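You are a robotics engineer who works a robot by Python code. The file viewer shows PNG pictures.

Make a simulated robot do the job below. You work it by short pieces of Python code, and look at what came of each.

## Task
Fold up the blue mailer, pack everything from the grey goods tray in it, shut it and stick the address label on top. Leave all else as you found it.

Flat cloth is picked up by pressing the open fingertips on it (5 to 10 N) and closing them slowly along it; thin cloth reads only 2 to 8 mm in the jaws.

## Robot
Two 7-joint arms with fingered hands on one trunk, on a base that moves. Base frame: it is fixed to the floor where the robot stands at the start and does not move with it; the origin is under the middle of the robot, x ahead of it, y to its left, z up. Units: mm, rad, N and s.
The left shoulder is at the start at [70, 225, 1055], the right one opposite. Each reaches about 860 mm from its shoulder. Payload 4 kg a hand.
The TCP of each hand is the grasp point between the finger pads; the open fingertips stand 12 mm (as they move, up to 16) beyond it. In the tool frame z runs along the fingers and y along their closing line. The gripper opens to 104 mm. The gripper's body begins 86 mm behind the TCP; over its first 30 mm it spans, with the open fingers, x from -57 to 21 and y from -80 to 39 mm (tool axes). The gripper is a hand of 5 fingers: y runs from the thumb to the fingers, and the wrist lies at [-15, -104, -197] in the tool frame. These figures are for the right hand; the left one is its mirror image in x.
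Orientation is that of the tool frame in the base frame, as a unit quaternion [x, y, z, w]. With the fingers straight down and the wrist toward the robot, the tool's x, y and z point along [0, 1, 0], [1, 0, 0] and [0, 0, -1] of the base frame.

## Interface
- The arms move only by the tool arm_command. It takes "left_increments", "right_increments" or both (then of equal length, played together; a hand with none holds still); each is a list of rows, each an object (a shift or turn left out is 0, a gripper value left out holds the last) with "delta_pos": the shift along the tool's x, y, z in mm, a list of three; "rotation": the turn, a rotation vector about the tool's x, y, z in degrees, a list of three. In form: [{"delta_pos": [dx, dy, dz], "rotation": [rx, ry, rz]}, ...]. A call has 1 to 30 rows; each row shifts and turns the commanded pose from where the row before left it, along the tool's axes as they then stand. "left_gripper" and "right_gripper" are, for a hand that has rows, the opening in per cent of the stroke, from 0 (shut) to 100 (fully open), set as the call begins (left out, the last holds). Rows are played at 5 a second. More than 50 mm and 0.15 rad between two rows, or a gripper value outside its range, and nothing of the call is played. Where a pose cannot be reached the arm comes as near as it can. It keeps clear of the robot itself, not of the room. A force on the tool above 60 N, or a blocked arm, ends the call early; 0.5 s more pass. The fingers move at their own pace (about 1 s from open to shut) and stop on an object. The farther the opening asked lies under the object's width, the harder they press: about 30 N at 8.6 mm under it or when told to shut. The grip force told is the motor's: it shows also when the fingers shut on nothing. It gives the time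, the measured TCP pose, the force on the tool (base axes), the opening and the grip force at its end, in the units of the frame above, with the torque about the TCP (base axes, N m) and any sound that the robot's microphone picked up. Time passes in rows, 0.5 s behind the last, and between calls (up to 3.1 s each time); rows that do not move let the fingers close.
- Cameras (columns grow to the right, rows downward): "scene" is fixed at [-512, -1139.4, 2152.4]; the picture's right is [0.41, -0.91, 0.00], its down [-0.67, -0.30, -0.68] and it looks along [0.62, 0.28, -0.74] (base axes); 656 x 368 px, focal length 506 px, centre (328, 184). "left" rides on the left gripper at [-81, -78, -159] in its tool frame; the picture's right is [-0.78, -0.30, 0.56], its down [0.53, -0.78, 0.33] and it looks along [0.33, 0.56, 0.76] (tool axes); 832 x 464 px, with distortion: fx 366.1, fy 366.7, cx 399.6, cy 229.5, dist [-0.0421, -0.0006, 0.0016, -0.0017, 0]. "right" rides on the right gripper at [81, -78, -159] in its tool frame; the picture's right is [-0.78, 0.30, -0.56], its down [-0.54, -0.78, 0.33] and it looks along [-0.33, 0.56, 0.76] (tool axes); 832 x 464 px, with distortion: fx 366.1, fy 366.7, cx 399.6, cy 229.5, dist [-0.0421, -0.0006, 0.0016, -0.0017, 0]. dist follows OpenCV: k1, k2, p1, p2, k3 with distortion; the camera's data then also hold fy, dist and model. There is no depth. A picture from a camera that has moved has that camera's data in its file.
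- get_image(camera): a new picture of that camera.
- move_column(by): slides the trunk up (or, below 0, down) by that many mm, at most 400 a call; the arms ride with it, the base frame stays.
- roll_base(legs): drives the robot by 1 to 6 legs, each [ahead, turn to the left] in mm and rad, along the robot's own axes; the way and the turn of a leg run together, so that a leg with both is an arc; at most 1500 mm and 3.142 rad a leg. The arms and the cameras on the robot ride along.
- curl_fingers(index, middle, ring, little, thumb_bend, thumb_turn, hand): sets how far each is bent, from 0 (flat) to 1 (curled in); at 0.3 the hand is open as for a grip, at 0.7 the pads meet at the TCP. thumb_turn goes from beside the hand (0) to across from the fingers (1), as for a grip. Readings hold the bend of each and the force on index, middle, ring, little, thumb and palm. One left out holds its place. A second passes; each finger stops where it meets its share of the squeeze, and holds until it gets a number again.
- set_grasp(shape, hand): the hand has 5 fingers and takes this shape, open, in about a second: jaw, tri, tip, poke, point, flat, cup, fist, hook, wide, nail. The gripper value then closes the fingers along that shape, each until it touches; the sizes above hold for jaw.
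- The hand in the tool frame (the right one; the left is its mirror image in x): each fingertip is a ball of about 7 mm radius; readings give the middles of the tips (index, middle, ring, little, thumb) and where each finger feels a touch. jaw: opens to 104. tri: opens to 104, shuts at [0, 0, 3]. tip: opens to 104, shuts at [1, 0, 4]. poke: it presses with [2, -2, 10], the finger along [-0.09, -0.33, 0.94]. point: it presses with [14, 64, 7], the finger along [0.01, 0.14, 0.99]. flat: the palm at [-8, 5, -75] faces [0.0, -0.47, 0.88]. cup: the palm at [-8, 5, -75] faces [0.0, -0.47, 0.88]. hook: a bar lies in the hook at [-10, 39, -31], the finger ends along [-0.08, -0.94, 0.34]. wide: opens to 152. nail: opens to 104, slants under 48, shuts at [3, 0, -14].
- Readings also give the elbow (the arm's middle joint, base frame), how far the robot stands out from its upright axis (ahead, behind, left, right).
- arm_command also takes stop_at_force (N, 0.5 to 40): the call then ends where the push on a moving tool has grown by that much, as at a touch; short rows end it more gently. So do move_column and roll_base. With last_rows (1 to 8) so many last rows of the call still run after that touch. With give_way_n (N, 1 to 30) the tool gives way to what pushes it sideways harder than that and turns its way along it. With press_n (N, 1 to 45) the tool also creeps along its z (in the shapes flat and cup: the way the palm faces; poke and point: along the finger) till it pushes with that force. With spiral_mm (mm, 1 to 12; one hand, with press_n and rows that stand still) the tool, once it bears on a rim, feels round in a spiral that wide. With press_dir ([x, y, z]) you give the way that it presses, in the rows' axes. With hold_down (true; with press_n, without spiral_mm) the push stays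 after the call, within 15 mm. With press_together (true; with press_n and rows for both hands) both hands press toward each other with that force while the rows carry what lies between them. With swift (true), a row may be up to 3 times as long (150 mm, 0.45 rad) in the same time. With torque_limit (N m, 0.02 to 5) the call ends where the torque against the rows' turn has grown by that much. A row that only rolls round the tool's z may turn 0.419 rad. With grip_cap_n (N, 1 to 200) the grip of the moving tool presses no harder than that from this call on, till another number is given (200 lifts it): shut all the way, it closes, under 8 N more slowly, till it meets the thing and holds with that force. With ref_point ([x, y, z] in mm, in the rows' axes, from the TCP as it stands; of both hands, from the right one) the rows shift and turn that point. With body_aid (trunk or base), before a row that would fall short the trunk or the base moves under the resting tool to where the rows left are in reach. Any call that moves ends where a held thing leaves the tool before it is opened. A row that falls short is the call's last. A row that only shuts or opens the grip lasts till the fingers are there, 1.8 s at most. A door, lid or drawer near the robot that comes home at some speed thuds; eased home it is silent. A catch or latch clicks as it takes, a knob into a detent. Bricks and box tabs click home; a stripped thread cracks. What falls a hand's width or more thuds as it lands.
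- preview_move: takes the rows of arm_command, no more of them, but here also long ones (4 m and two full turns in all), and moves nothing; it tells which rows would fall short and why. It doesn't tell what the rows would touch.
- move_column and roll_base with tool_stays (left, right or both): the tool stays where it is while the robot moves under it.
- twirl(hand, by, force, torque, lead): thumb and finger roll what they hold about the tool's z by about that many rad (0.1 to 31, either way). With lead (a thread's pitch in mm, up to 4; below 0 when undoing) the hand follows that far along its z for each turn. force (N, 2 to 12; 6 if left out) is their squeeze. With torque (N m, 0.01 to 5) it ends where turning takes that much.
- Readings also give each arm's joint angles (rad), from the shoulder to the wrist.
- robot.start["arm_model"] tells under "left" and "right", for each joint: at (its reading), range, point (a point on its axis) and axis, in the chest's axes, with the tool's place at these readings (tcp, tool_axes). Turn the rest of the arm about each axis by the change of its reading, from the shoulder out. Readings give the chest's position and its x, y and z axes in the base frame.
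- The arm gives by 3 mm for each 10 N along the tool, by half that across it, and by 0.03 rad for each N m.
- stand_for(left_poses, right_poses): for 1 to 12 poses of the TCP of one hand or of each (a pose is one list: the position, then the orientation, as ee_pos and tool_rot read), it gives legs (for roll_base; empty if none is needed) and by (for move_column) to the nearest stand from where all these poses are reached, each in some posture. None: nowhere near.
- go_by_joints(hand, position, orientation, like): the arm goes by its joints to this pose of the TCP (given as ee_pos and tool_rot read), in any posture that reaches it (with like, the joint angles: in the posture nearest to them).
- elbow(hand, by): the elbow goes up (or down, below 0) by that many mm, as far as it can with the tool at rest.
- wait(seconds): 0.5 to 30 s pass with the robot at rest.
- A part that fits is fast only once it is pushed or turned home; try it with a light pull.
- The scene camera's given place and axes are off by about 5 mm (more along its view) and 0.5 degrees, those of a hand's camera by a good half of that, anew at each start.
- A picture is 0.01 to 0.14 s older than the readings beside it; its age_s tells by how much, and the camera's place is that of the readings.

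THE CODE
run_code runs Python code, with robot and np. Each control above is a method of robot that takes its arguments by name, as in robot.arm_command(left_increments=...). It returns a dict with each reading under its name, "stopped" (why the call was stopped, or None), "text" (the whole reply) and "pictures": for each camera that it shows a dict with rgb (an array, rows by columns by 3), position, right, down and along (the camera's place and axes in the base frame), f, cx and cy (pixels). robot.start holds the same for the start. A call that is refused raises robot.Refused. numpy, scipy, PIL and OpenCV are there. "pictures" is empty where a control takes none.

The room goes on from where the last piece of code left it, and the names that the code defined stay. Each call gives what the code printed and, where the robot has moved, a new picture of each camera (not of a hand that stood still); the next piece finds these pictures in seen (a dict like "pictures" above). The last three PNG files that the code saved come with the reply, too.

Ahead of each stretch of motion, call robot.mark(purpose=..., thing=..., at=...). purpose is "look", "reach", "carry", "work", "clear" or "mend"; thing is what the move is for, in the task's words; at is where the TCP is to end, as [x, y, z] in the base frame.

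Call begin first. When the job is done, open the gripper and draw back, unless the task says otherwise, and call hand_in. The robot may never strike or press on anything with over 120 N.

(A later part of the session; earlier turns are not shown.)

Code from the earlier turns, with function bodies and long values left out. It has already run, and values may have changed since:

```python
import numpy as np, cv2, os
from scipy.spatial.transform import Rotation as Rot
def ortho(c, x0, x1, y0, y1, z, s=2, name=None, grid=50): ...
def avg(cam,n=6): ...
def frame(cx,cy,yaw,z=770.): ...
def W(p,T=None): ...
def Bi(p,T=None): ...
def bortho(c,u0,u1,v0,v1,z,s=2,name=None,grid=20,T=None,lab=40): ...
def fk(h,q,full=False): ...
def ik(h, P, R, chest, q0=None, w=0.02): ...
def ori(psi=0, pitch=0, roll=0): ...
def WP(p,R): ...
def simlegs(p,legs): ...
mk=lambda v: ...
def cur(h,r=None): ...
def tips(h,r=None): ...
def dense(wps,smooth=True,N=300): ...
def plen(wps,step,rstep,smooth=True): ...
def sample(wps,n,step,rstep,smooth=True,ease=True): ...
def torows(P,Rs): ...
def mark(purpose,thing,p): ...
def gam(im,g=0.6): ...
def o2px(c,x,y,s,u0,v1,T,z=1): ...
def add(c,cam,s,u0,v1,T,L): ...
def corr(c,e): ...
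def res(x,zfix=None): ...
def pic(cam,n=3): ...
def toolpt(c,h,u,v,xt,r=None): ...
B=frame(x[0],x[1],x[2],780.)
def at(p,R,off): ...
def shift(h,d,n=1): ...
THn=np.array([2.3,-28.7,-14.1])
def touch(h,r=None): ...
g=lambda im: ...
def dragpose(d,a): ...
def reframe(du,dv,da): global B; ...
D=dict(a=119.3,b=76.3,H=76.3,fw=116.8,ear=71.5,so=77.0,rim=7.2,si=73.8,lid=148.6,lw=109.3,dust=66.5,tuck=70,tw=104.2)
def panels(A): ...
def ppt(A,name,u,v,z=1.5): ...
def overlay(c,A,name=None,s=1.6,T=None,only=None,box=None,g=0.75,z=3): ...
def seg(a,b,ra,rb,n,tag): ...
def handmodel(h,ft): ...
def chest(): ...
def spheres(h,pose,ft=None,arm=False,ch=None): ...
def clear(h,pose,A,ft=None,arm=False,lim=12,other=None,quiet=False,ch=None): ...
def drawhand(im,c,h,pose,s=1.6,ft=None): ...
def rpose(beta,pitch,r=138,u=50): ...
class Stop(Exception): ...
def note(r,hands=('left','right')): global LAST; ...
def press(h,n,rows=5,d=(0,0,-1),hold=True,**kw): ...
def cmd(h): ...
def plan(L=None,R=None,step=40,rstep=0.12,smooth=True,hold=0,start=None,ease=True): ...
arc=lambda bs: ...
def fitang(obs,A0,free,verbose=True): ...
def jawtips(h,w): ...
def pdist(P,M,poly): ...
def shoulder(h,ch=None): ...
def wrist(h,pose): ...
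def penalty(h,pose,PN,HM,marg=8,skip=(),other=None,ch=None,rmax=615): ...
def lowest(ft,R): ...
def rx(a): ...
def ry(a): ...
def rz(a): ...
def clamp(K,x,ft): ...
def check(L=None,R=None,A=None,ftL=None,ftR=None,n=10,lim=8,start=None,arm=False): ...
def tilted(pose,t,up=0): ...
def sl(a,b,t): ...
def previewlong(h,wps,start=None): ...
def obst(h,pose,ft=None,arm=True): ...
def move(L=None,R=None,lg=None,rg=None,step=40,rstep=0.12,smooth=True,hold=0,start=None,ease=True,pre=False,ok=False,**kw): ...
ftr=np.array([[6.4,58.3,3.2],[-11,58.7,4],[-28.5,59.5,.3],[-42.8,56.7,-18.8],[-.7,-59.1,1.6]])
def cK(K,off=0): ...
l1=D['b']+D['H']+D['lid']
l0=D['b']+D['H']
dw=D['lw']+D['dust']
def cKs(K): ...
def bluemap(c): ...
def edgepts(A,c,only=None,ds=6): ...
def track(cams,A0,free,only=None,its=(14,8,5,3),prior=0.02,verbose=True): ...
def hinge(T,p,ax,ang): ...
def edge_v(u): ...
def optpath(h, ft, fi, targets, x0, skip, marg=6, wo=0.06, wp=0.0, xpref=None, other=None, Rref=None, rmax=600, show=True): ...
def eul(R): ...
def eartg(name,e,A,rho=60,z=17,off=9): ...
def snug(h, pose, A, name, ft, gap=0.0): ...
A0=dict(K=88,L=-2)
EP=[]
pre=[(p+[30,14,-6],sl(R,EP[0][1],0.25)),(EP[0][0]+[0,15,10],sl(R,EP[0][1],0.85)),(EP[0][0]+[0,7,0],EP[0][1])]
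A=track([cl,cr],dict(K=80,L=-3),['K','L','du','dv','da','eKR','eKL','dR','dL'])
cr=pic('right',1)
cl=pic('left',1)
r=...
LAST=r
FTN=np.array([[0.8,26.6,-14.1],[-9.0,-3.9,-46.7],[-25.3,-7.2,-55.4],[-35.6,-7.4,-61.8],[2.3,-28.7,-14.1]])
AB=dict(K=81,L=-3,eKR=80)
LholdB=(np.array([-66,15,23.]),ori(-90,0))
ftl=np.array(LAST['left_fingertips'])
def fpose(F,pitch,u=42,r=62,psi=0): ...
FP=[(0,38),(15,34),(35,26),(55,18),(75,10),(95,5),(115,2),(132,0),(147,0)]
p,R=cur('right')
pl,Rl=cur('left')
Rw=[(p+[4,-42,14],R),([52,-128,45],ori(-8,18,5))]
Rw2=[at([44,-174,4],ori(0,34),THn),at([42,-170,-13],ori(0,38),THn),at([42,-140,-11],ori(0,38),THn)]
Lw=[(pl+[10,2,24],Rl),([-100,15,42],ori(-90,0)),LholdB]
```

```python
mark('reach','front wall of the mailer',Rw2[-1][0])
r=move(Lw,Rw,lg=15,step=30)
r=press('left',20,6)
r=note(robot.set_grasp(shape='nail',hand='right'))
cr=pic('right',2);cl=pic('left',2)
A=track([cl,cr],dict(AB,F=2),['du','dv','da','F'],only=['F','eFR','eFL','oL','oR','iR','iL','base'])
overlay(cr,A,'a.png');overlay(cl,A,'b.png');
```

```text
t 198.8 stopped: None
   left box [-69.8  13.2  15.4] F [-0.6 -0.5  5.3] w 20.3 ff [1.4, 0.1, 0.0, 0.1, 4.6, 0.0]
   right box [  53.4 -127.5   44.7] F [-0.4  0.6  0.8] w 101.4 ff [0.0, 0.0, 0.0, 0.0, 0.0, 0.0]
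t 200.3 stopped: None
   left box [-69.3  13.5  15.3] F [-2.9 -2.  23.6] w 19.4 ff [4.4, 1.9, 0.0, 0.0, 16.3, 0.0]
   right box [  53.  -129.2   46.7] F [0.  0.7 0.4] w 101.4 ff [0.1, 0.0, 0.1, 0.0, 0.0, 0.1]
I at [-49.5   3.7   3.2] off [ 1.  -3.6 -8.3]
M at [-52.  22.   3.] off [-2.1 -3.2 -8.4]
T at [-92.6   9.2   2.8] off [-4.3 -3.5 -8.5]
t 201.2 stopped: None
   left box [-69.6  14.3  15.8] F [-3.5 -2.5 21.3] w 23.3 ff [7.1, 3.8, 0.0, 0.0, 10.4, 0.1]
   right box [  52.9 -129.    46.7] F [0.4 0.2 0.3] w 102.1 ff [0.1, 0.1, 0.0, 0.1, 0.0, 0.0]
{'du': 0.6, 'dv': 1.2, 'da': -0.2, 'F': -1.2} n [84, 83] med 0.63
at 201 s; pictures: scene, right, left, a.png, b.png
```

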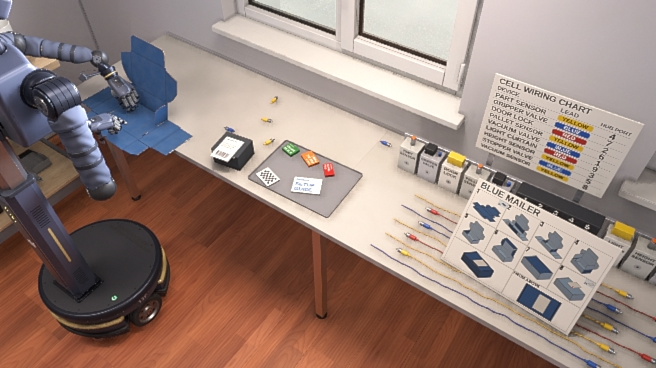

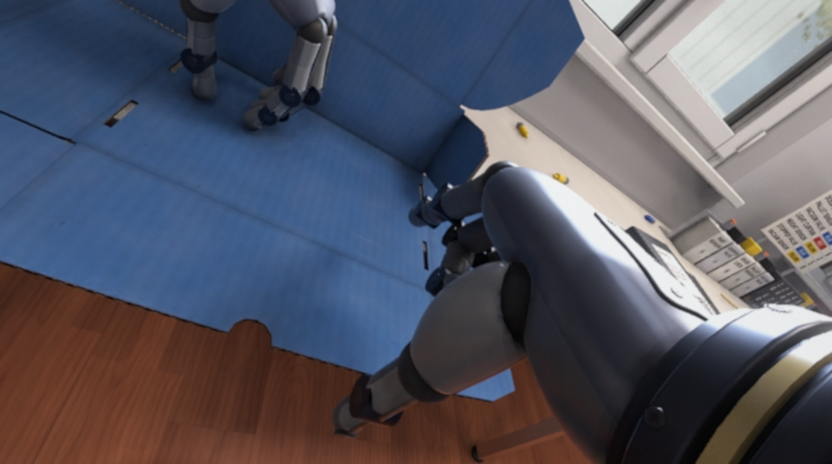

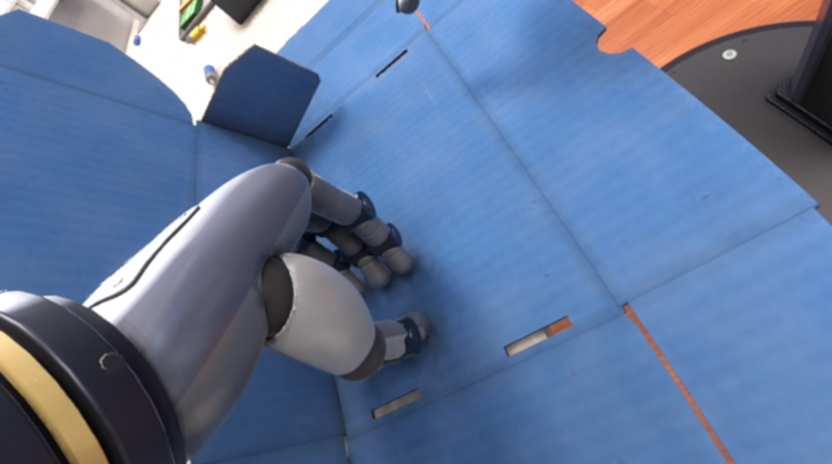

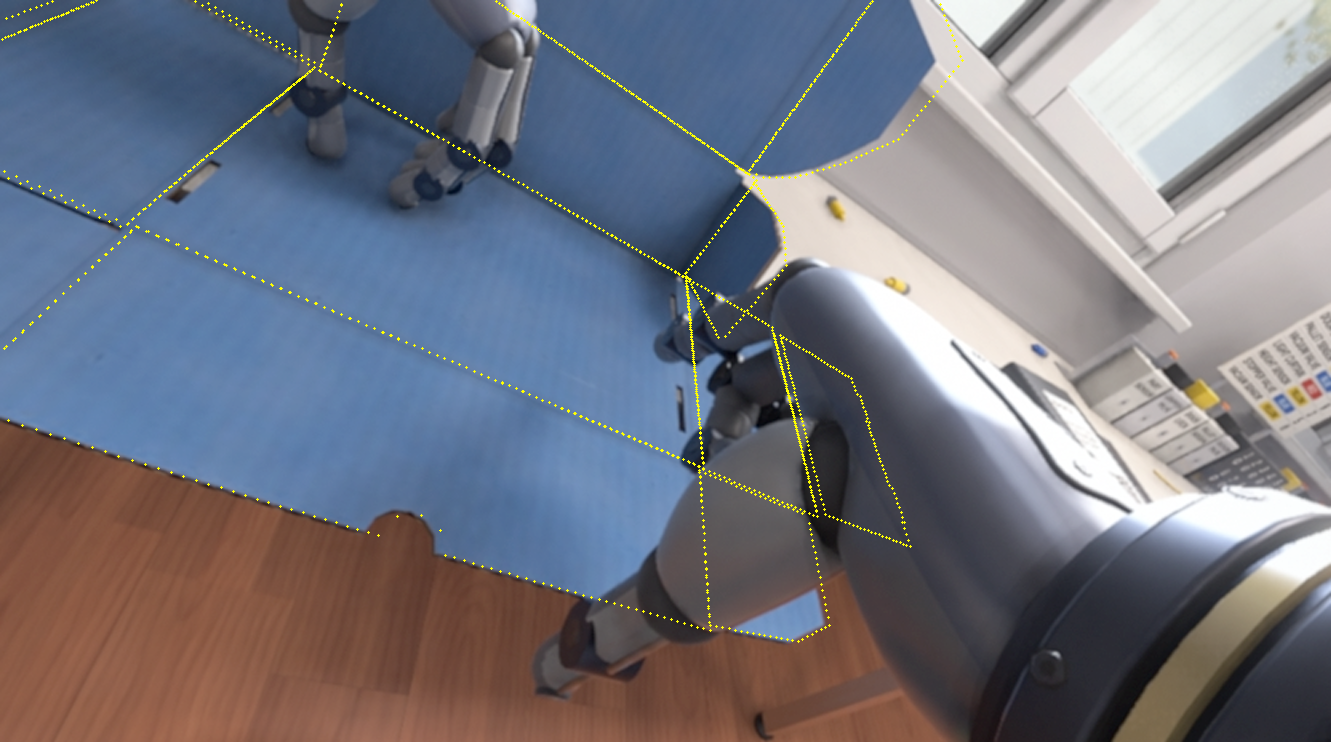

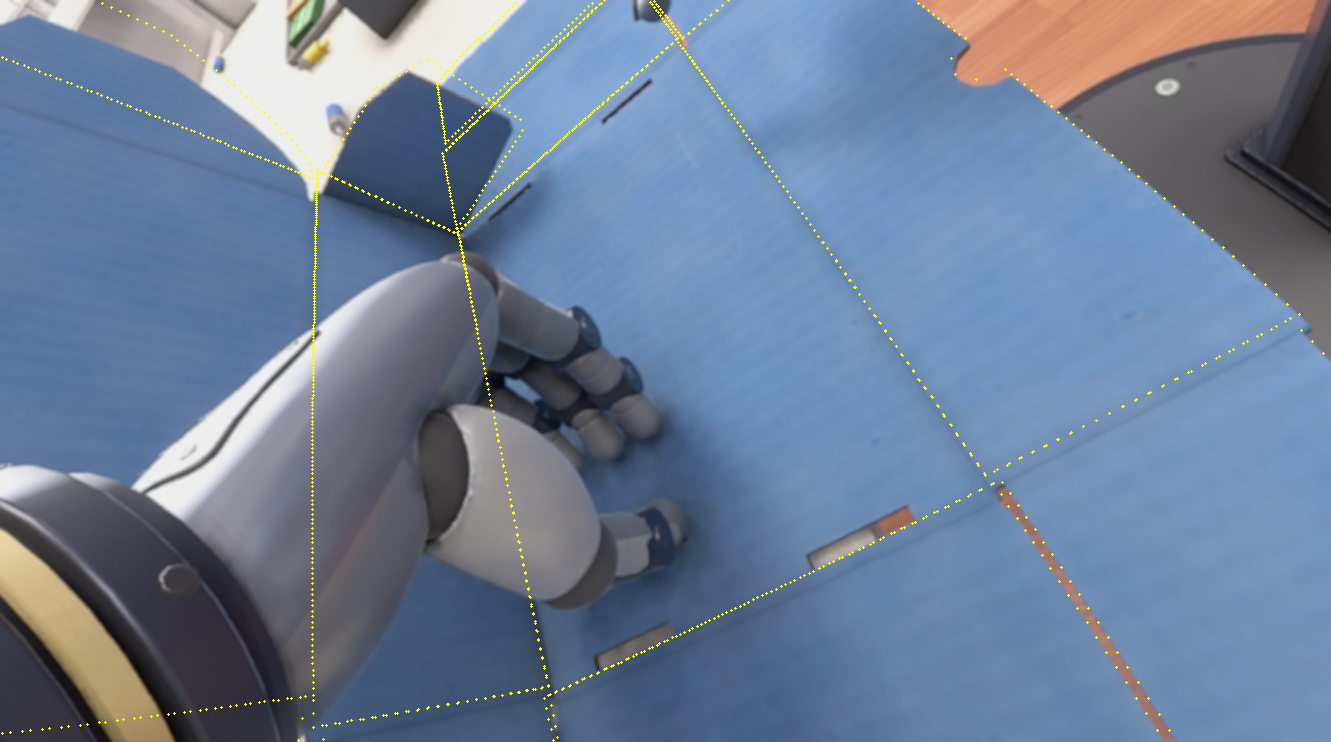

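```python
def cmd(h):
    p,R=cur(h);F=np.array(LAST[h+'_ft_force'])@B[:3,:3];Tq=np.array(LAST[h+'_wrist_torque'])@B[:3,:3]
    if np.linalg.norm(F)<2.5: return p,R
    Ft=R.T@F;return p-R@(Ft*[0.35,0.35,0.6]),Rot.from_rotvec(-0.03*Tq).as_matrix()@R
reframe(0.3,0.8,-0.1)
r=move(R=Rw2[:2],rg=40,step=10,hold=1)
print(tips('right').round(1))
mark('work','front wall of the mailer',fpose(147,0)[0])
r=move(R=Rw2[2:]+[fpose(*a) for a in FP[:-2]],step=13,hold=1);touch('right')
r=move(R=[fpose(130,0),fpose(143,0)],step=8,hold=2);touch('right')
cr=pic('right',2);cl=pic('left',2)
A=track([cl,cr],dict(K=84,L=-2,eKR=86,F=143),['F','eFL','eFR'],only=['F','eFR','eFL'])
overlay(cr,A,'a.png');overlay(cl,A,'b.png');
```

```text
frame [657.4 287.8 780. ] -13.15
t 203.9 stopped: None
   left box [-69.4  13.4  15.8] F [-3.1 -1.2 17.9] w 21.4 ff [12.2, 3.5, 0.1, 0.0, 2.7, 0.1]
   right box [  44.6 -136.4   -9.2] F [ 0.8 -0.7  0. ] w 41.5 ff [0.0, 0.1, 0.1, 0.0, 0.0, 0.1]
[[  42.6 -122.3   19.2]
 [  54.  -168.4   25.3]
 [  69.9 -175.3   30.2]
 [  81.9 -179.    33.1]
 [  43.7 -168.   -15.2]]
t 207.1 stopped: None
   left box [-67.4  15.4  15.4] F [-0.9  0.9 21.4] w 23.0 ff [13.6, 0.0, 0.1, 0.1, 8.3, 0.0]
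   right box [ 45.2 -32.6  53.6] F [-0.4 -3.1 -0.1] w 43.0 ff [0.0, 0.0, 0.0, 0.0, 2.9, 0.1]
T at [ 45.2 -56.4  59.9] off [ 2.7  6.3 -6.6]
t 209.0 stopped: None
   left box [-66.1  14.9  15. ] F [-1.   1.5 19.3] w 23.9 ff [11.7, 0.0, 0.1, 0.0, 7.0, 0.0]
   right box [45.1 -5.7 35.1] F [ 2.7 -6.8  5.6] w 42.6 ff [0.1, 0.0, 0.0, 0.1, 8.6, 0.0]
T at [ 45.3 -29.7  41.6] off [ 3.3  5.1 -8.6]
{'F': 141.3, 'eFL': -1.0, 'eFR': 15.9} n [48, 35] med 0.88
at 209 s; pictures: scene, right, left, a.png, b.png
```

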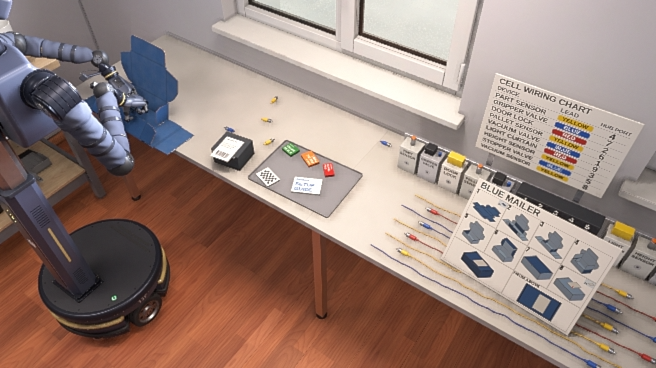

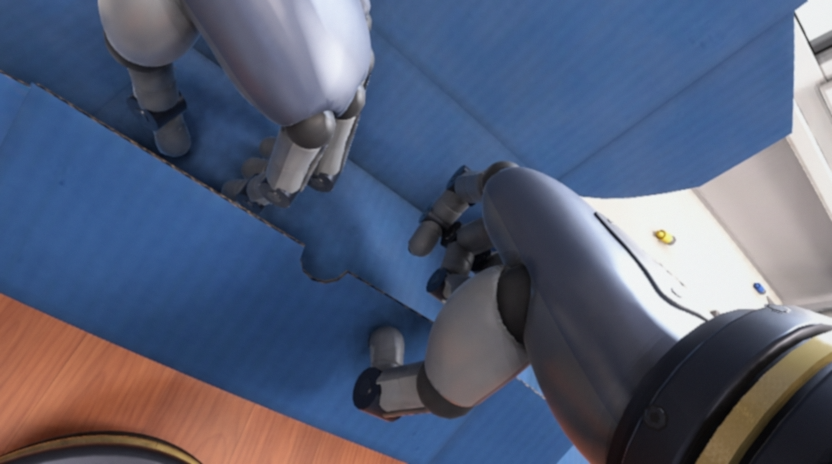

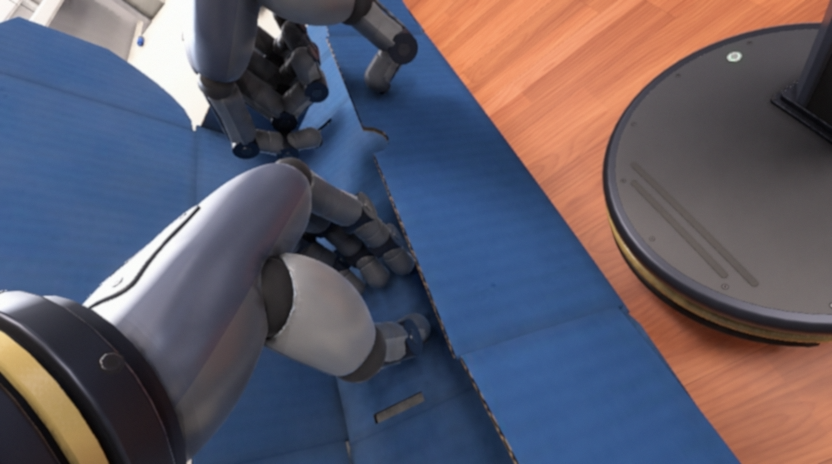

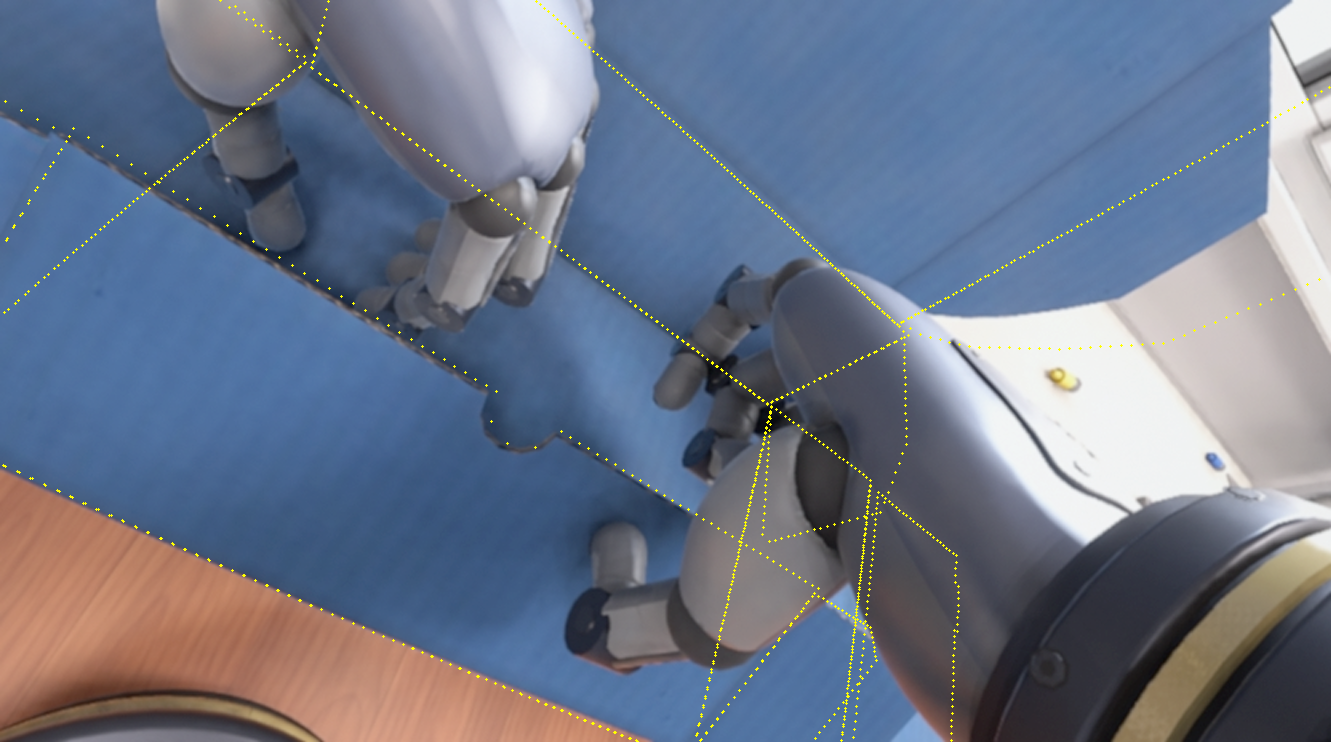

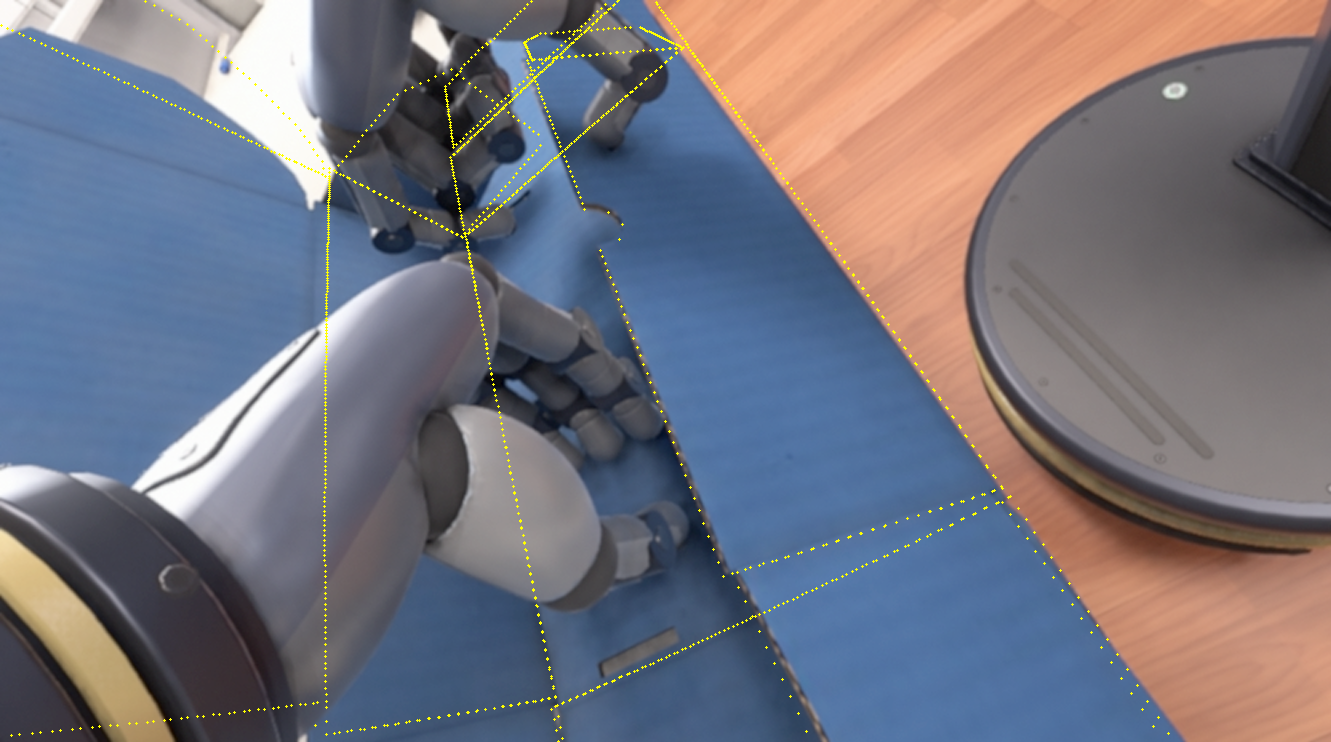

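```python
for i in range(3):
    r=robot.wait(seconds=14);print(r['time'],r['right_finger forces'],r['left_finger forces'])
LAST=r
cr=pic('right',1);cl=pic('left',1)
A=track([cl,cr],dict(K=82,L=-2,eKR=86,F=141,eFL=-8,eFR=-8,da=1.5),['F','du','dv','da','K','L'])
mark('clear','front wall of the mailer',fpose(75,10)[0])
r=move(R=[fpose(125,1),fpose(105,4),fpose(88,8),fpose(72,11)],step=13,hold=3);touch('right')
cr=pic('right',2);cl=pic('left',2)
A=track([cl,cr],{**A,'F':85,'eFL':-3,'eFR':-3},['F','du','dv','da','K','L','eFL','eKR'])
overlay(cr,A,'a.png');overlay(cl,A,'b.png');
```

```text
223.0 [0.0, 0.0, 0.0, 0.0, 6.9, 0.0] [7.2, 0.1, 0.1, 0.1, 13.4, 0.1]
237.0 [0.1, 0.0, 0.0, 0.0, 6.1, 0.0] [11.6, 2.3, 0.0, 0.0, 6.4, 0.0]
251.0 [0.0, 0.0, 0.1, 0.0, 6.4, 0.0] [8.2, 0.2, 0.0, 0.0, 10.7, 0.1]
{'F': 134.6, 'du': 1.7, 'dv': 4.8, 'da': 1.2, 'K': 81.7, 'L': 16.9} n [194, 109] med 1.15
t 253.5 stopped: None
   left box [-66.4  14.9  15.2] F [-0.6  0.7 19.5] w 24.4 ff [8.4, 0.6, 0.1, 0.0, 11.4, 0.1]
   right box [ 44.8 -75.2  50.6] F [-0.1  0.4  0.3] w 42.0 ff [0.0, 0.0, 0.0, 0.0, 0.0, 0.0]
no touch
{'F': 81.8, 'du': 1.6, 'dv': 2.1, 'da': 1.3, 'K': 79.7, 'L': 18.9, 'eFL': 4.2, 'eKR': 88.8} n [92, 147] med 0.75
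at 254 s; pictures: scene, right, a.png, b.png
```

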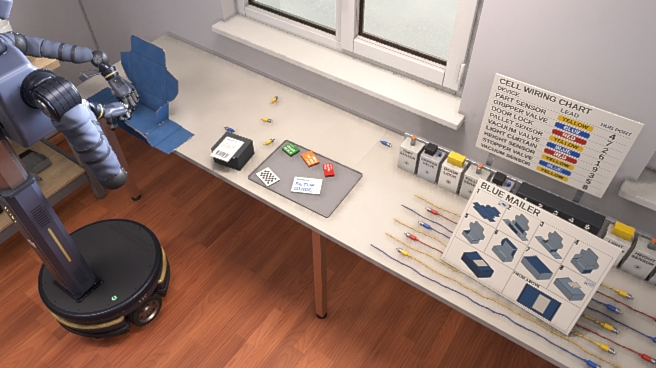

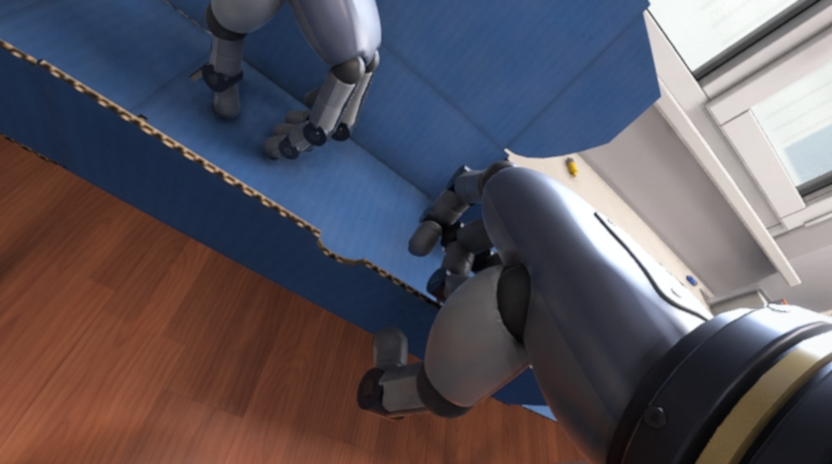

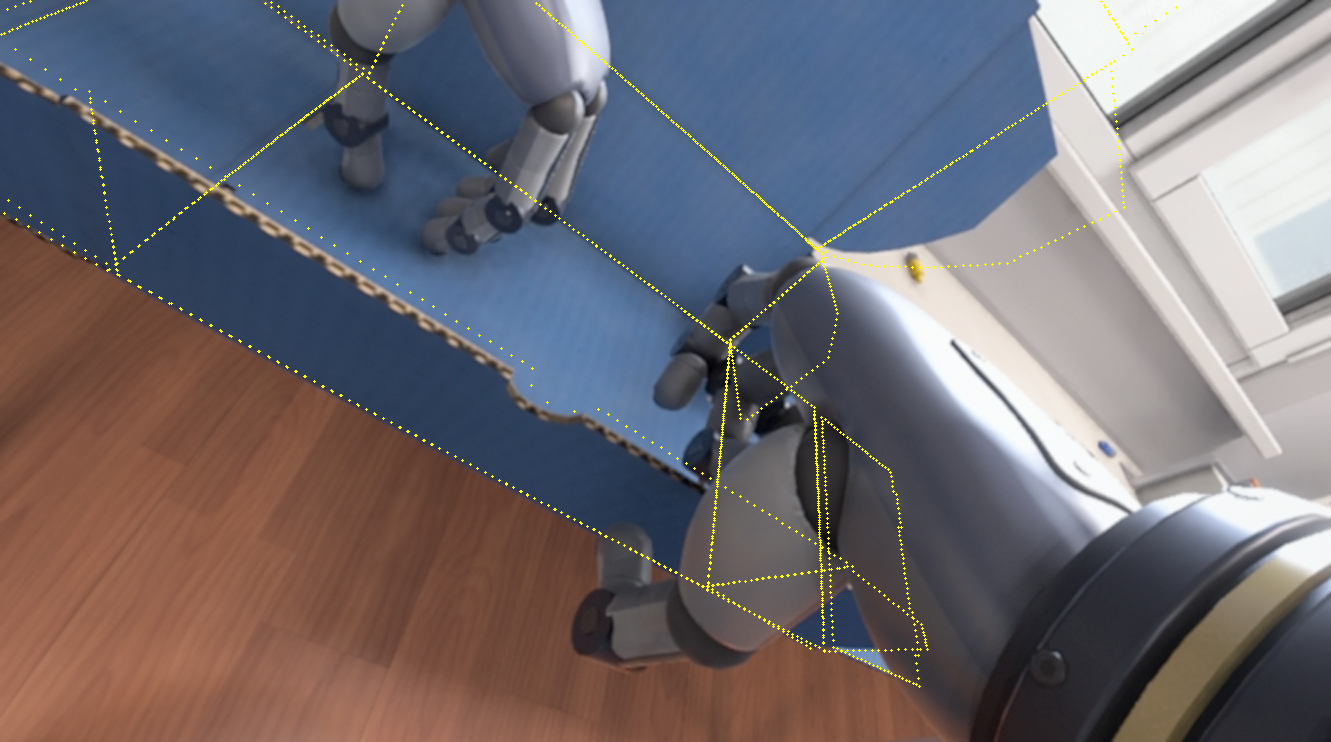

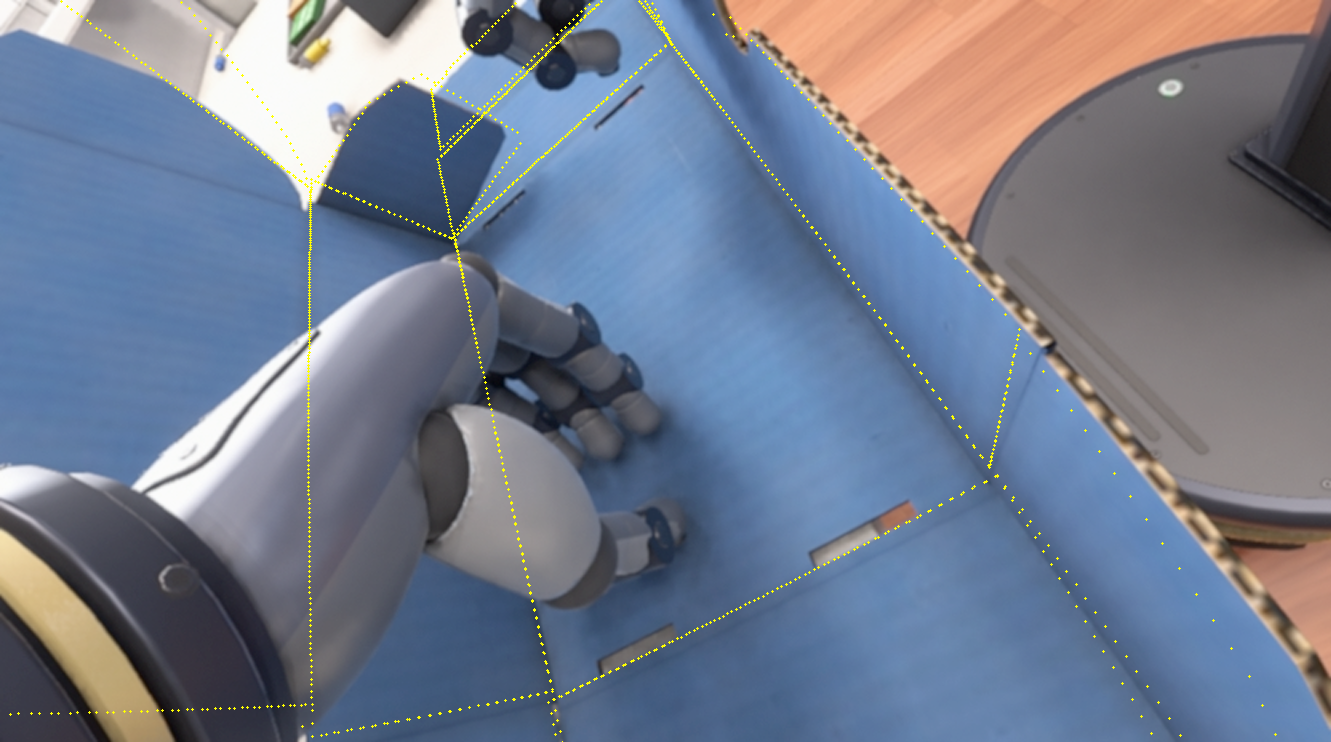

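```python
s_=lambda x,y:((x+.5)/1.6-.5,(y+.5)/1.6-.5)
fw=D['fw'];b=D['b'];H=D['H']
obs=[(cl,('base',-113.2,-40.2,3),s_(862,534)),(cl,('base',-113.2,40.2,3),s_(636,650)),(cl,('base',113.2,-40.2,3),s_(619,107)),(cl,('base',113.2,40.2,3),s_(504,210)),
(cl,('F',-fw,-b-H,3),s_(1046,343)),(cl,('F',-10.5,-b-H,3),s_(750,38)),(cl,('eKR',188.3,b+H-17.5,3),s_(400,80)),(cl,('eKR',fw+1.5,b+H-2,3),s_(322,199)),(cl,('dR',dw,l1-30.5,3),s_(20,30)),
(cr,('F',-fw,-b-H,1.5),s_(68,99)),(cr,('F',-10.5,-b-H,1.5),s_(510,375)),(cr,('F',10.5,-b-H,1.5),s_(580,418)),(cr,('dR',dw,l1-30.5,3),s_(1057,152)),(cr,('dR',dw,l0+66,3),s_(975,228))]
for HZ in (3,1.5,0):
    A=fitang(obs,dict(K=80,L=0,F=80,eKR=86),['du','dv','da','F','K','L','eKR'])
HZ=1.5
A=fitang(obs,dict(K=80,L=0,F=80,eKR=86),['du','dv','da','F','K','L','eKR'],False)
overlay(cr,A,'a.png');overlay(cl,A,'b.png');
```

```text
{'du': -1.4, 'dv': 2.4, 'da': 0.9, 'F': 79.7, 'K': 73.9, 'L': -2.9, 'eKR': 89.6} res [ -1.8  -0.   -2.9  -1.1  -0.2  -3.4  -0.9  -3.4  -0.3  -0.1  -3.8 -12.2
  -0.1   0.1  -7.   -3.9  -5.4   0.6  -6.1  -6.3   2.6  -1.7   1.5  -2.3
   1.3  -1.6   2.   -2.4]
{'du': -1.6, 'dv': 2.4, 'da': 1.1, 'F': 79.0, 'K': 73.9, 'L': -2.5, 'eKR': 85.4} res [-0.7 -0.6 -1.9 -0.8 -0.6 -3.  -1.2 -2.8 -1.   1.4 -3.5 -8.9  0.9 -0.2
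 -5.4 -1.  -3.5  0.1 -5.2 -2.5  1.8 -0.6  0.4 -1.6  0.6 -0.7  1.  -1.5]
{'du': -1.7, 'dv': 2.5, 'da': 1.4, 'F': 78.2, 'K': 74.1, 'L': -2.3, 'eKR': 80.2} res [ 0.1 -1.1 -1.  -0.4 -1.2 -2.5 -1.6 -2.1 -1.6  2.8 -3.3 -5.7  1.7 -0.9
 -3.8  1.5 -1.6 -0.3 -4.4  1.3  1.1  0.4 -0.6 -1.  -0.2  0.1 -0.  -0.7]
at 254 s; pictures: a.png, b.png
```

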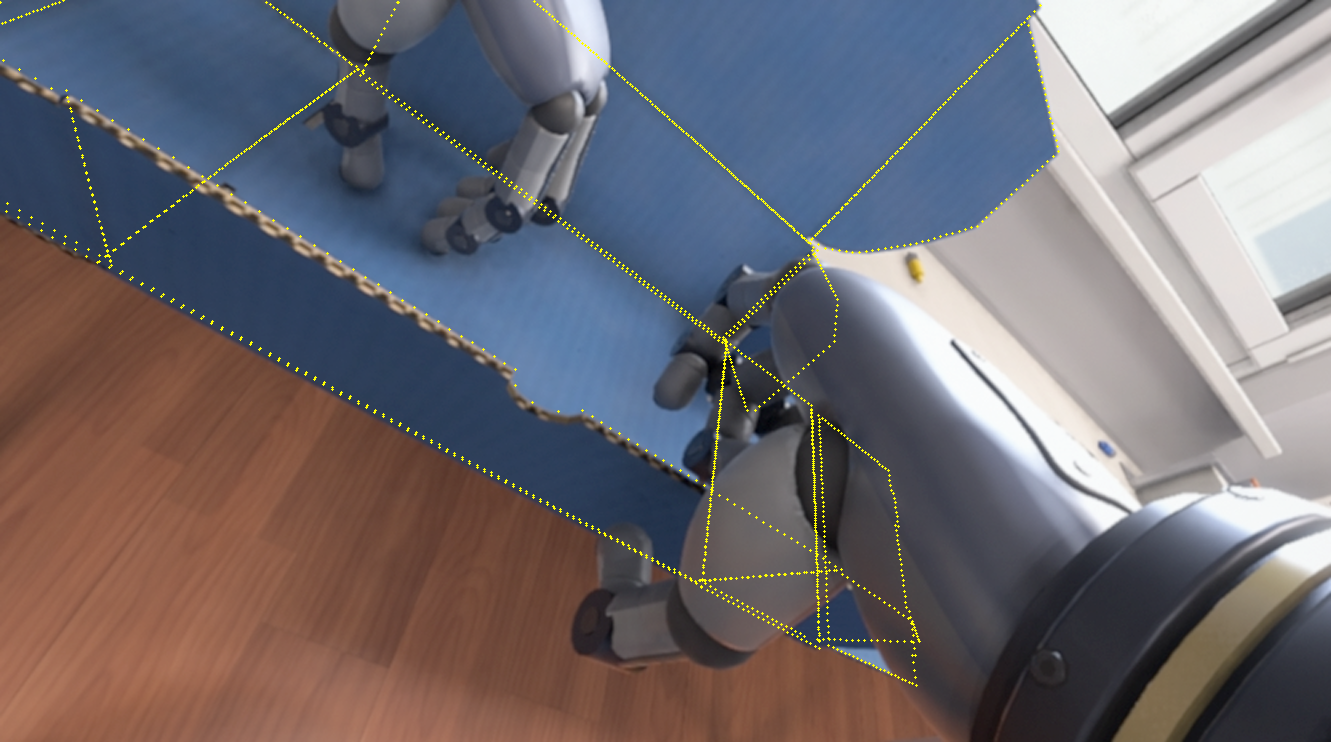

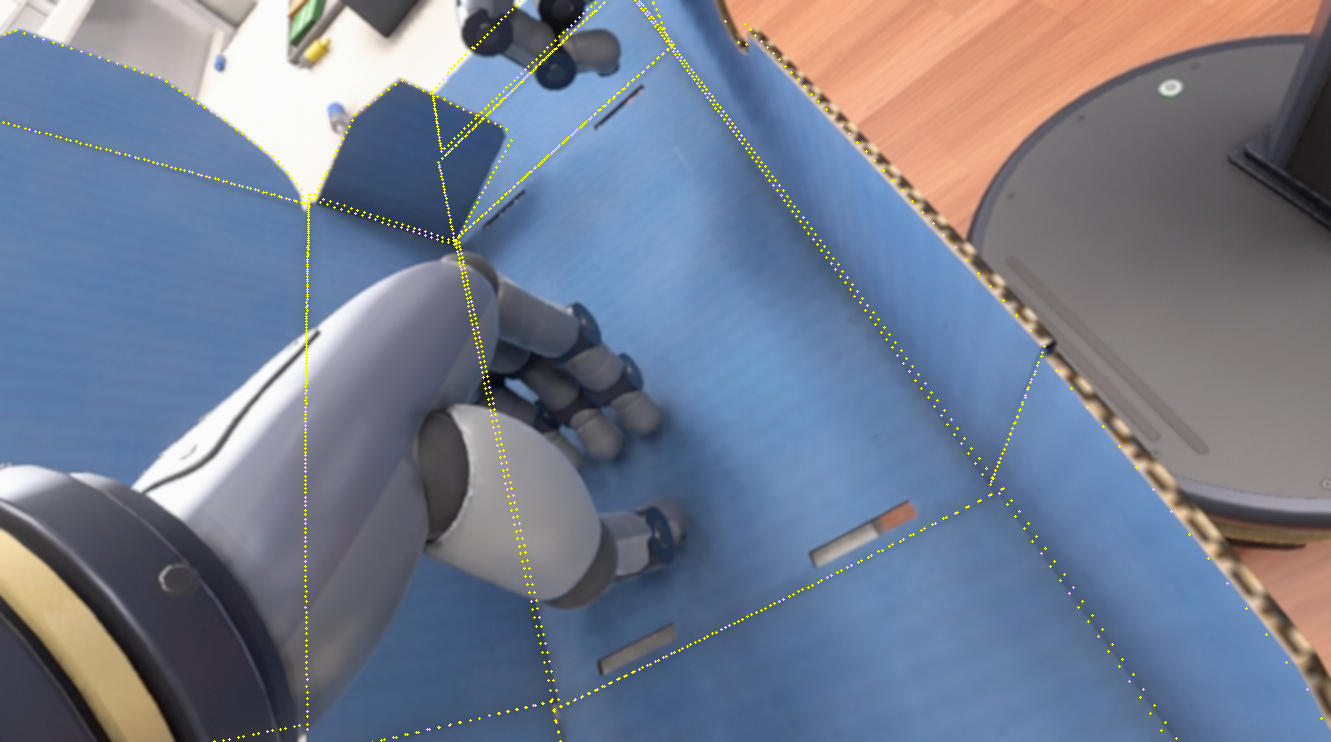

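```python
HZ=1.2
reframe(-1.2,2.4,1.1);TABLE_V=edge_v(0);print(edge_v(-270),edge_v(0),edge_v(270))
AB=dict(K=73,L=-3,eKR=85,F=78,eFR=-3,eFL=-3)
FTN=np.array(LAST['right_fingertips'])*0+FTN
EP=[]
for e,o,Fw in ((-8,(30,44,0),78),(20,(38,44,0),88),(45,(50,44,0),88),(70,(62,44,0),86),(95,(75,44,0),80),(118,(88,44,0),74),(140,(98,44,0),72)):
    A_,pt=eartg('eFR',e,{**AB,'F':Fw},rho=54,z=50,off=9);ps=at(pt,ori(*o),THn);EP.append(ps);print(e,pt.round(),end=' ');clear('right',ps,A_,FTN,arm=True,lim=9,other=spheres('left',cur('left')));print(obst('right',ps,FTN))
p,R=cur('right');tt=tips('right')[4]
pre=[at(tt+[25,-6,22],ori(8,24),THn),at([135,-118,68],ori(22,40),THn),(EP[0][0]+[0,-8,2],EP[0][1])]
check(R=pre,A=AB,lim=8);previewlong('right',pre+EP)
```

```text
frame [660.  288.5 780. ] -12.05
-50.60174816274299 -42.83775096889341 -35.07375377504383
-8 [ 169. -102.   44.] right [156. -74.  54.] Ttip/eFR:-0
{'disp': ('palm', 232), 'plug': ('L', 273)}
20 [171. -68.  49.] right [154. -42.  58.] Ttip/eFR:-0
{'disp': ('wrist', 194), 'plug': ('L', 247)}
45 [161. -46.  49.] right [139. -25.  59.] Ttip/eFR:0
{'disp': ('wrist', 150), 'plug': ('L', 239)}
70 [143. -32.  51.] right [118. -16.  61.] Ttip/eFR:-0
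{'disp': ('wrist', 124), 'plug': ('palm', 223)}
95 [121. -31.  57.] right [ 92. -21.  67.] Ttip/eFR:-0
{'disp': ('forearm', 115), 'plug': ('wrist', 201)}
118 [ 99. -39.  61.] right [ 69. -36.  70.] Ttip/eFR:-0
{'disp': ('forearm', 114), 'plug': ('wrist', 180)}
140 [ 81. -51.  59.] right [ 51. -53.  68.] Ttip/eFR:0 T/eFR:7
{'disp': ('forearm', 119), 'plug': ('wrist', 171)}
['right hand would fall short: row 9, 10 (row 9: joint 3, 7 at its end (1 is at the shoulder); short by 19.0 mm and 0.175 rad; another posture of the arm reaches the last pose; with body_aid the robot looks for a place from which the rows are in reach)']
at 254 s; pictures: scene
```

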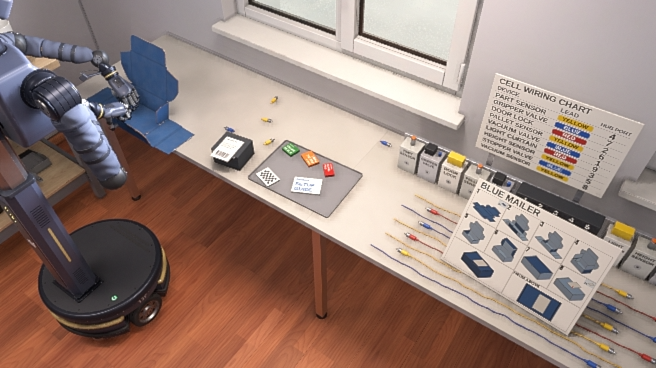

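```python
print(LAST['right_joint angles'],Bi(LAST['right_elbow']).round())
def qpath(h,wps):
    q=LAST[h+'_joint angles'];P,Rs=sample([cur(h)]+[(np.array(p,float),r) for p,r in wps],24,40,0.12,ease=False)
    for i in range(1,25):
        q,e1,e2,pts=ik(h,*WP(P[i],Rs[i]),chest(),q,w=0.004)
        if i%3==0: print(q.round(2),round(e1),Bi(pts[3]).round())
qpath('right',pre+EP)
for pt,psis,roll in ((32,(30,38,50,62,75,85,92),0),(25,(30,38,50,62,75,85,92),0),(32,(20,28,38,50,60,68,75),15),(20,(40,48,56,65,75,85,92),0)):
    EP=[]
    for (e,Fw),ps_ in zip(((-8,78),(20,88),(45,88),(70,86),(95,80),(118,74),(140,72)),psis):
        A_,p_=eartg('eFR',e,{**AB,'F':Fw},rho=54,z=52,off=9);EP.append(at(p_,ori(ps_,pt,roll),THn))
    pre=[at(tt+[25,-6,25],ori(8,18),THn),at([135,-118,80],ori(22,pt-4),THn),(EP[0][0]+[0,-8,2],EP[0][1])]
    print(pt,roll,end=' ');previewlong('right',pre+EP)
```

```text
[0.051, 0.225, -1.11, 2.136, -0.621, -1.593, 1.061] [ 328. -325.  128.]
[-0.21  0.29 -0.98  2.27 -0.82 -1.23  0.9 ] 0 [ 356. -406.  136.]
[-0.17  0.64 -1.06  2.3  -0.97 -0.99  1.25] 0 [ 460. -384.  179.]
[-0.11  0.96 -1.12  2.19 -1.37 -0.76  1.83] 0 [ 536. -359.  248.]
[ 0.08  1.02 -1.1   2.06 -1.54 -0.47  2.17] 0 [ 547. -321.  265.]
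[ 0.71  1.04 -1.71  1.94 -1.8  -0.49  2.63] 0 [ 546. -225.  311.]
[ 1.17  0.88 -2.19  1.83 -2.   -0.61  2.98] 0 [ 514. -145.  356.]
[ 1.45  0.62 -2.57  1.79 -1.92 -0.82  3.  ] 1 [451. -77. 404.]
[ 1.46  0.54 -2.57  1.78 -2.03 -0.8   3.  ] 4 [426. -62. 405.]
32 0 ['every row is in reach']
25 0 ['every row is in reach']
32 15 ['every row is in reach']
20 0 ['every row is in reach']
at 254 s; pictures: scene
```

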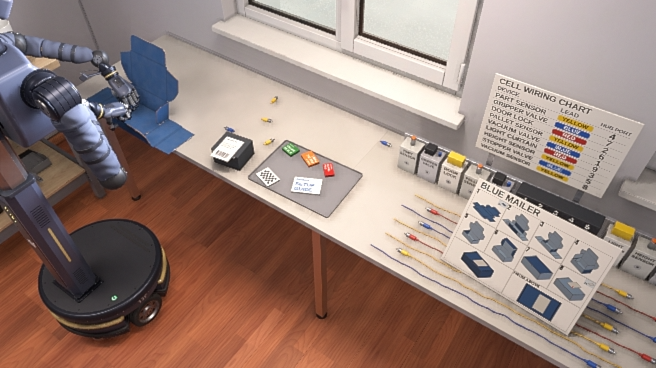

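```python
FTO=np.array([[0.0,57.6,3.0],[-9.0,-3.9,-46.7],[-25.3,-7.2,-55.4],[-35.6,-7.4,-61.8],[-0.7,-59.1,1.6]])
EP=[]
for (e,Fw),ps_ in zip(((-8,78),(20,88),(45,88),(70,86),(95,80),(118,74),(140,72)),(35,45,55,65,75,83,88)):
    A_,p_=eartg('eFR',e,{**AB,'F':Fw},rho=55,z=50,off=10);ps=at(p_,ori(ps_,21,0),FTO[4]);EP.append(ps);print(e,p_.round(),end=' ');clear('right',ps,A_,FTO,lim=9,other=spheres('left',cur('left')))
pre=[(p+[28,0,26],ori(8,12)),at([140,-122,76],ori(25,17),FTO[4]),(EP[0][0]+[3,-9,2],EP[0][1])]
check(R=pre,A=AB,ftR=FTO,lim=8);check(R=pre[:1],A=AB,ftR=FTN,lim=8,n=3);previewlong('right',pre+EP);qpath('right',pre+EP)
def spose(o,i,r,v,psi,pitch,s=1,ft=THn,off=7.5,roll=0):
    n='R' if s>0 else 'L';A={'o'+n:o,'i'+n:i}
    return at(ppt(A,'i'+n,s*(D['a']+D['so']+D['rim']+r),v,-off),ori(psi*s,pitch,roll*s),np.array(ft)*[s,1,1])
SP=[(0,0,60,-58,68,36),(15,4,60,-56,70,32),(35,8,60,-45,75,24),(60,10,60,-30,82,16),(80,12,60,-18,88,10),(89,25,60,-15,90,6),(89,50,58,-15,90,2),(89,75,56,-15,90,0)]
AB2={**AB,'eFR':86,'eKR':88}
for a in SP: print(a,end=' ');clear('right',spose(*a),{**AB2,'oR':a[0],'iR':a[1]},FTN,arm=True,lim=10,other=spheres('left',cur('left')))
print(obst('right',spose(*SP[0]),FTN),obst('right',(spose(*SP[0])[0]+[32,-12,0],spose(*SP[0])[1]),FTN))
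```

```text
-8 [ 170. -103.   44.] right [138. -59.  66.] Ttip/eFR:1 T/eFR:3
20 [172. -68.  49.] right [133. -30.  71.] Ttip/eFR:1 T/eFR:5
45 [163. -46.  49.] right [117. -15.  72.] Ttip/eFR:1 T/eFR:6
70 [145. -31.  51.] right [95. -9. 74.] Ttip/eFR:1 T/eFR:6
95 [122. -30.  57.] right [ 69. -16.  80.] Ttip/eFR:1 T/eFR:6
118 [100. -38.  61.] right [ 45. -32.  84.] Ttip/eFR:1 T/eFR:6
140 [ 81. -50.  59.] right [ 26. -49.  82.] Ttip/eFR:1 T/eFR:5
['every row is in reach']
[-0.16  0.27 -0.85  2.33 -0.51 -1.35  0.68] 0 [ 350. -390.  132.]
[-0.07  0.55 -0.84  2.42 -0.27 -1.21  0.71] 0 [ 436. -356.  163.]
[ 0.06  0.9  -0.97  2.38 -0.22 -0.85  0.92] 0 [ 525. -321.  237.]
[ 0.15  0.93 -0.93  2.26  0.07 -0.63  0.68] 0 [ 529. -301.  246.]
[ 0.23  0.88 -0.87  2.15  0.6  -0.54  0.15] 0 [ 519. -282.  240.]
[ 0.33  0.8  -0.87  2.04  1.02 -0.6  -0.31] 0 [ 500. -256.  229.]
[ 0.4   0.71 -0.88  1.98  1.25 -0.73 -0.59] 0 [ 477. -233.  219.]
[ 0.47  0.63 -0.96  1.95  1.34 -0.82 -0.73] 0 [ 453. -212.  211.]
(0, 0, 60, -58, 68, 36) right [235. -44.  -2.] Ttip/iR:0 T/iR:1 Ttip/table:8
(15, 4, 60, -56, 70, 32) right [231. -43.  38.] Ttip/iR:-0 T/iR:4
(35, 8, 60, -45, 75, 24) right [208. -35.  83.] Ttip/iR:-0 T/iR:7
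(60, 10, 60, -30, 82, 16) right [159. -23. 122.] Ttip/iR:0 T/iR:10
(80, 12, 60, -18, 88, 10) right [109. -15. 136.] Ttip/iR:-0
(89, 25, 60, -15, 90, 6) right [ 73. -13. 133.] Ttip/iR:-0
(89, 50, 58, -15, 90, 2) right [ 50. -13. 116.] Ttip/iR:0
(89, 75, 56, -15, 90, 0) right [ 36. -13.  94.] Ttip/iR:-0 T/iR:8
{'disp': ('wrist', 42), 'plug': ('L', 178)} {'disp': ('wrist', 44), 'plug': ('L', 179)}
at 254 s; pictures: scene
```

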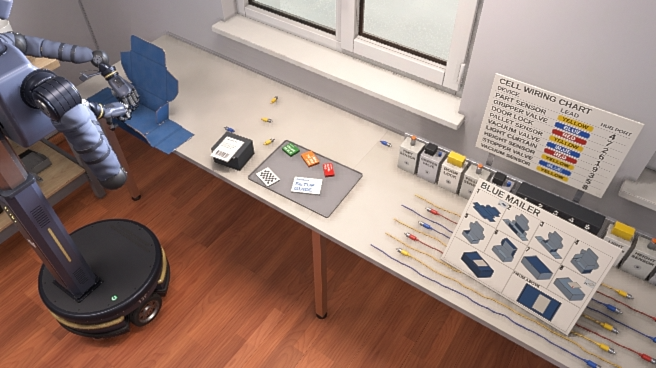

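```python
mark('reach','ear of the mailer',pre[-1][0])
r=move(R=pre,rg=100,step=22)
mark('work','ear of the mailer',EP[-1][0])
r=move(R=EP,step=16,rstep=0.1,hold=2);touch('right')
cr=pic('right',1);cl=pic('left',1)
overlay(cr,{**AB,'eFR':138,'F':72},'a.png');overlay(cl,{**AB,'eFR':138,'F':72},'b.png');
```

```text
t 255.4 stopped: None
   left box [-64.1  12.9  15.6] F [ 0.1 -0.2 20.2] w 22.6 ff [12.1, 0.1, 0.0, 0.1, 8.7, 0.1]
   right box [140.9 -67.1  66.7] F [0.9 0.1 0.3] w 103.4 ff [0.0, 0.0, 0.0, 0.1, 0.0, 0.1]
t 259.5 stopped: None
   left box [-64.1  13.1  15.2] F [ 0.3  1.2 17.7] w 25.5 ff [10.9, 0.2, 0.1, 0.1, 7.0, 0.0]
   right box [ 25.5 -49.2  83.9] F [-0.3  0.5 -0.2] w 94.3 ff [0.1, 0.0, 0.1, 0.1, 0.7, 0.0]
T at [ 72.8 -57.8  60.6] off [-5.1 -6.1 -1.4]
at 260 s; pictures: scene, right, left, a.png, b.png
```

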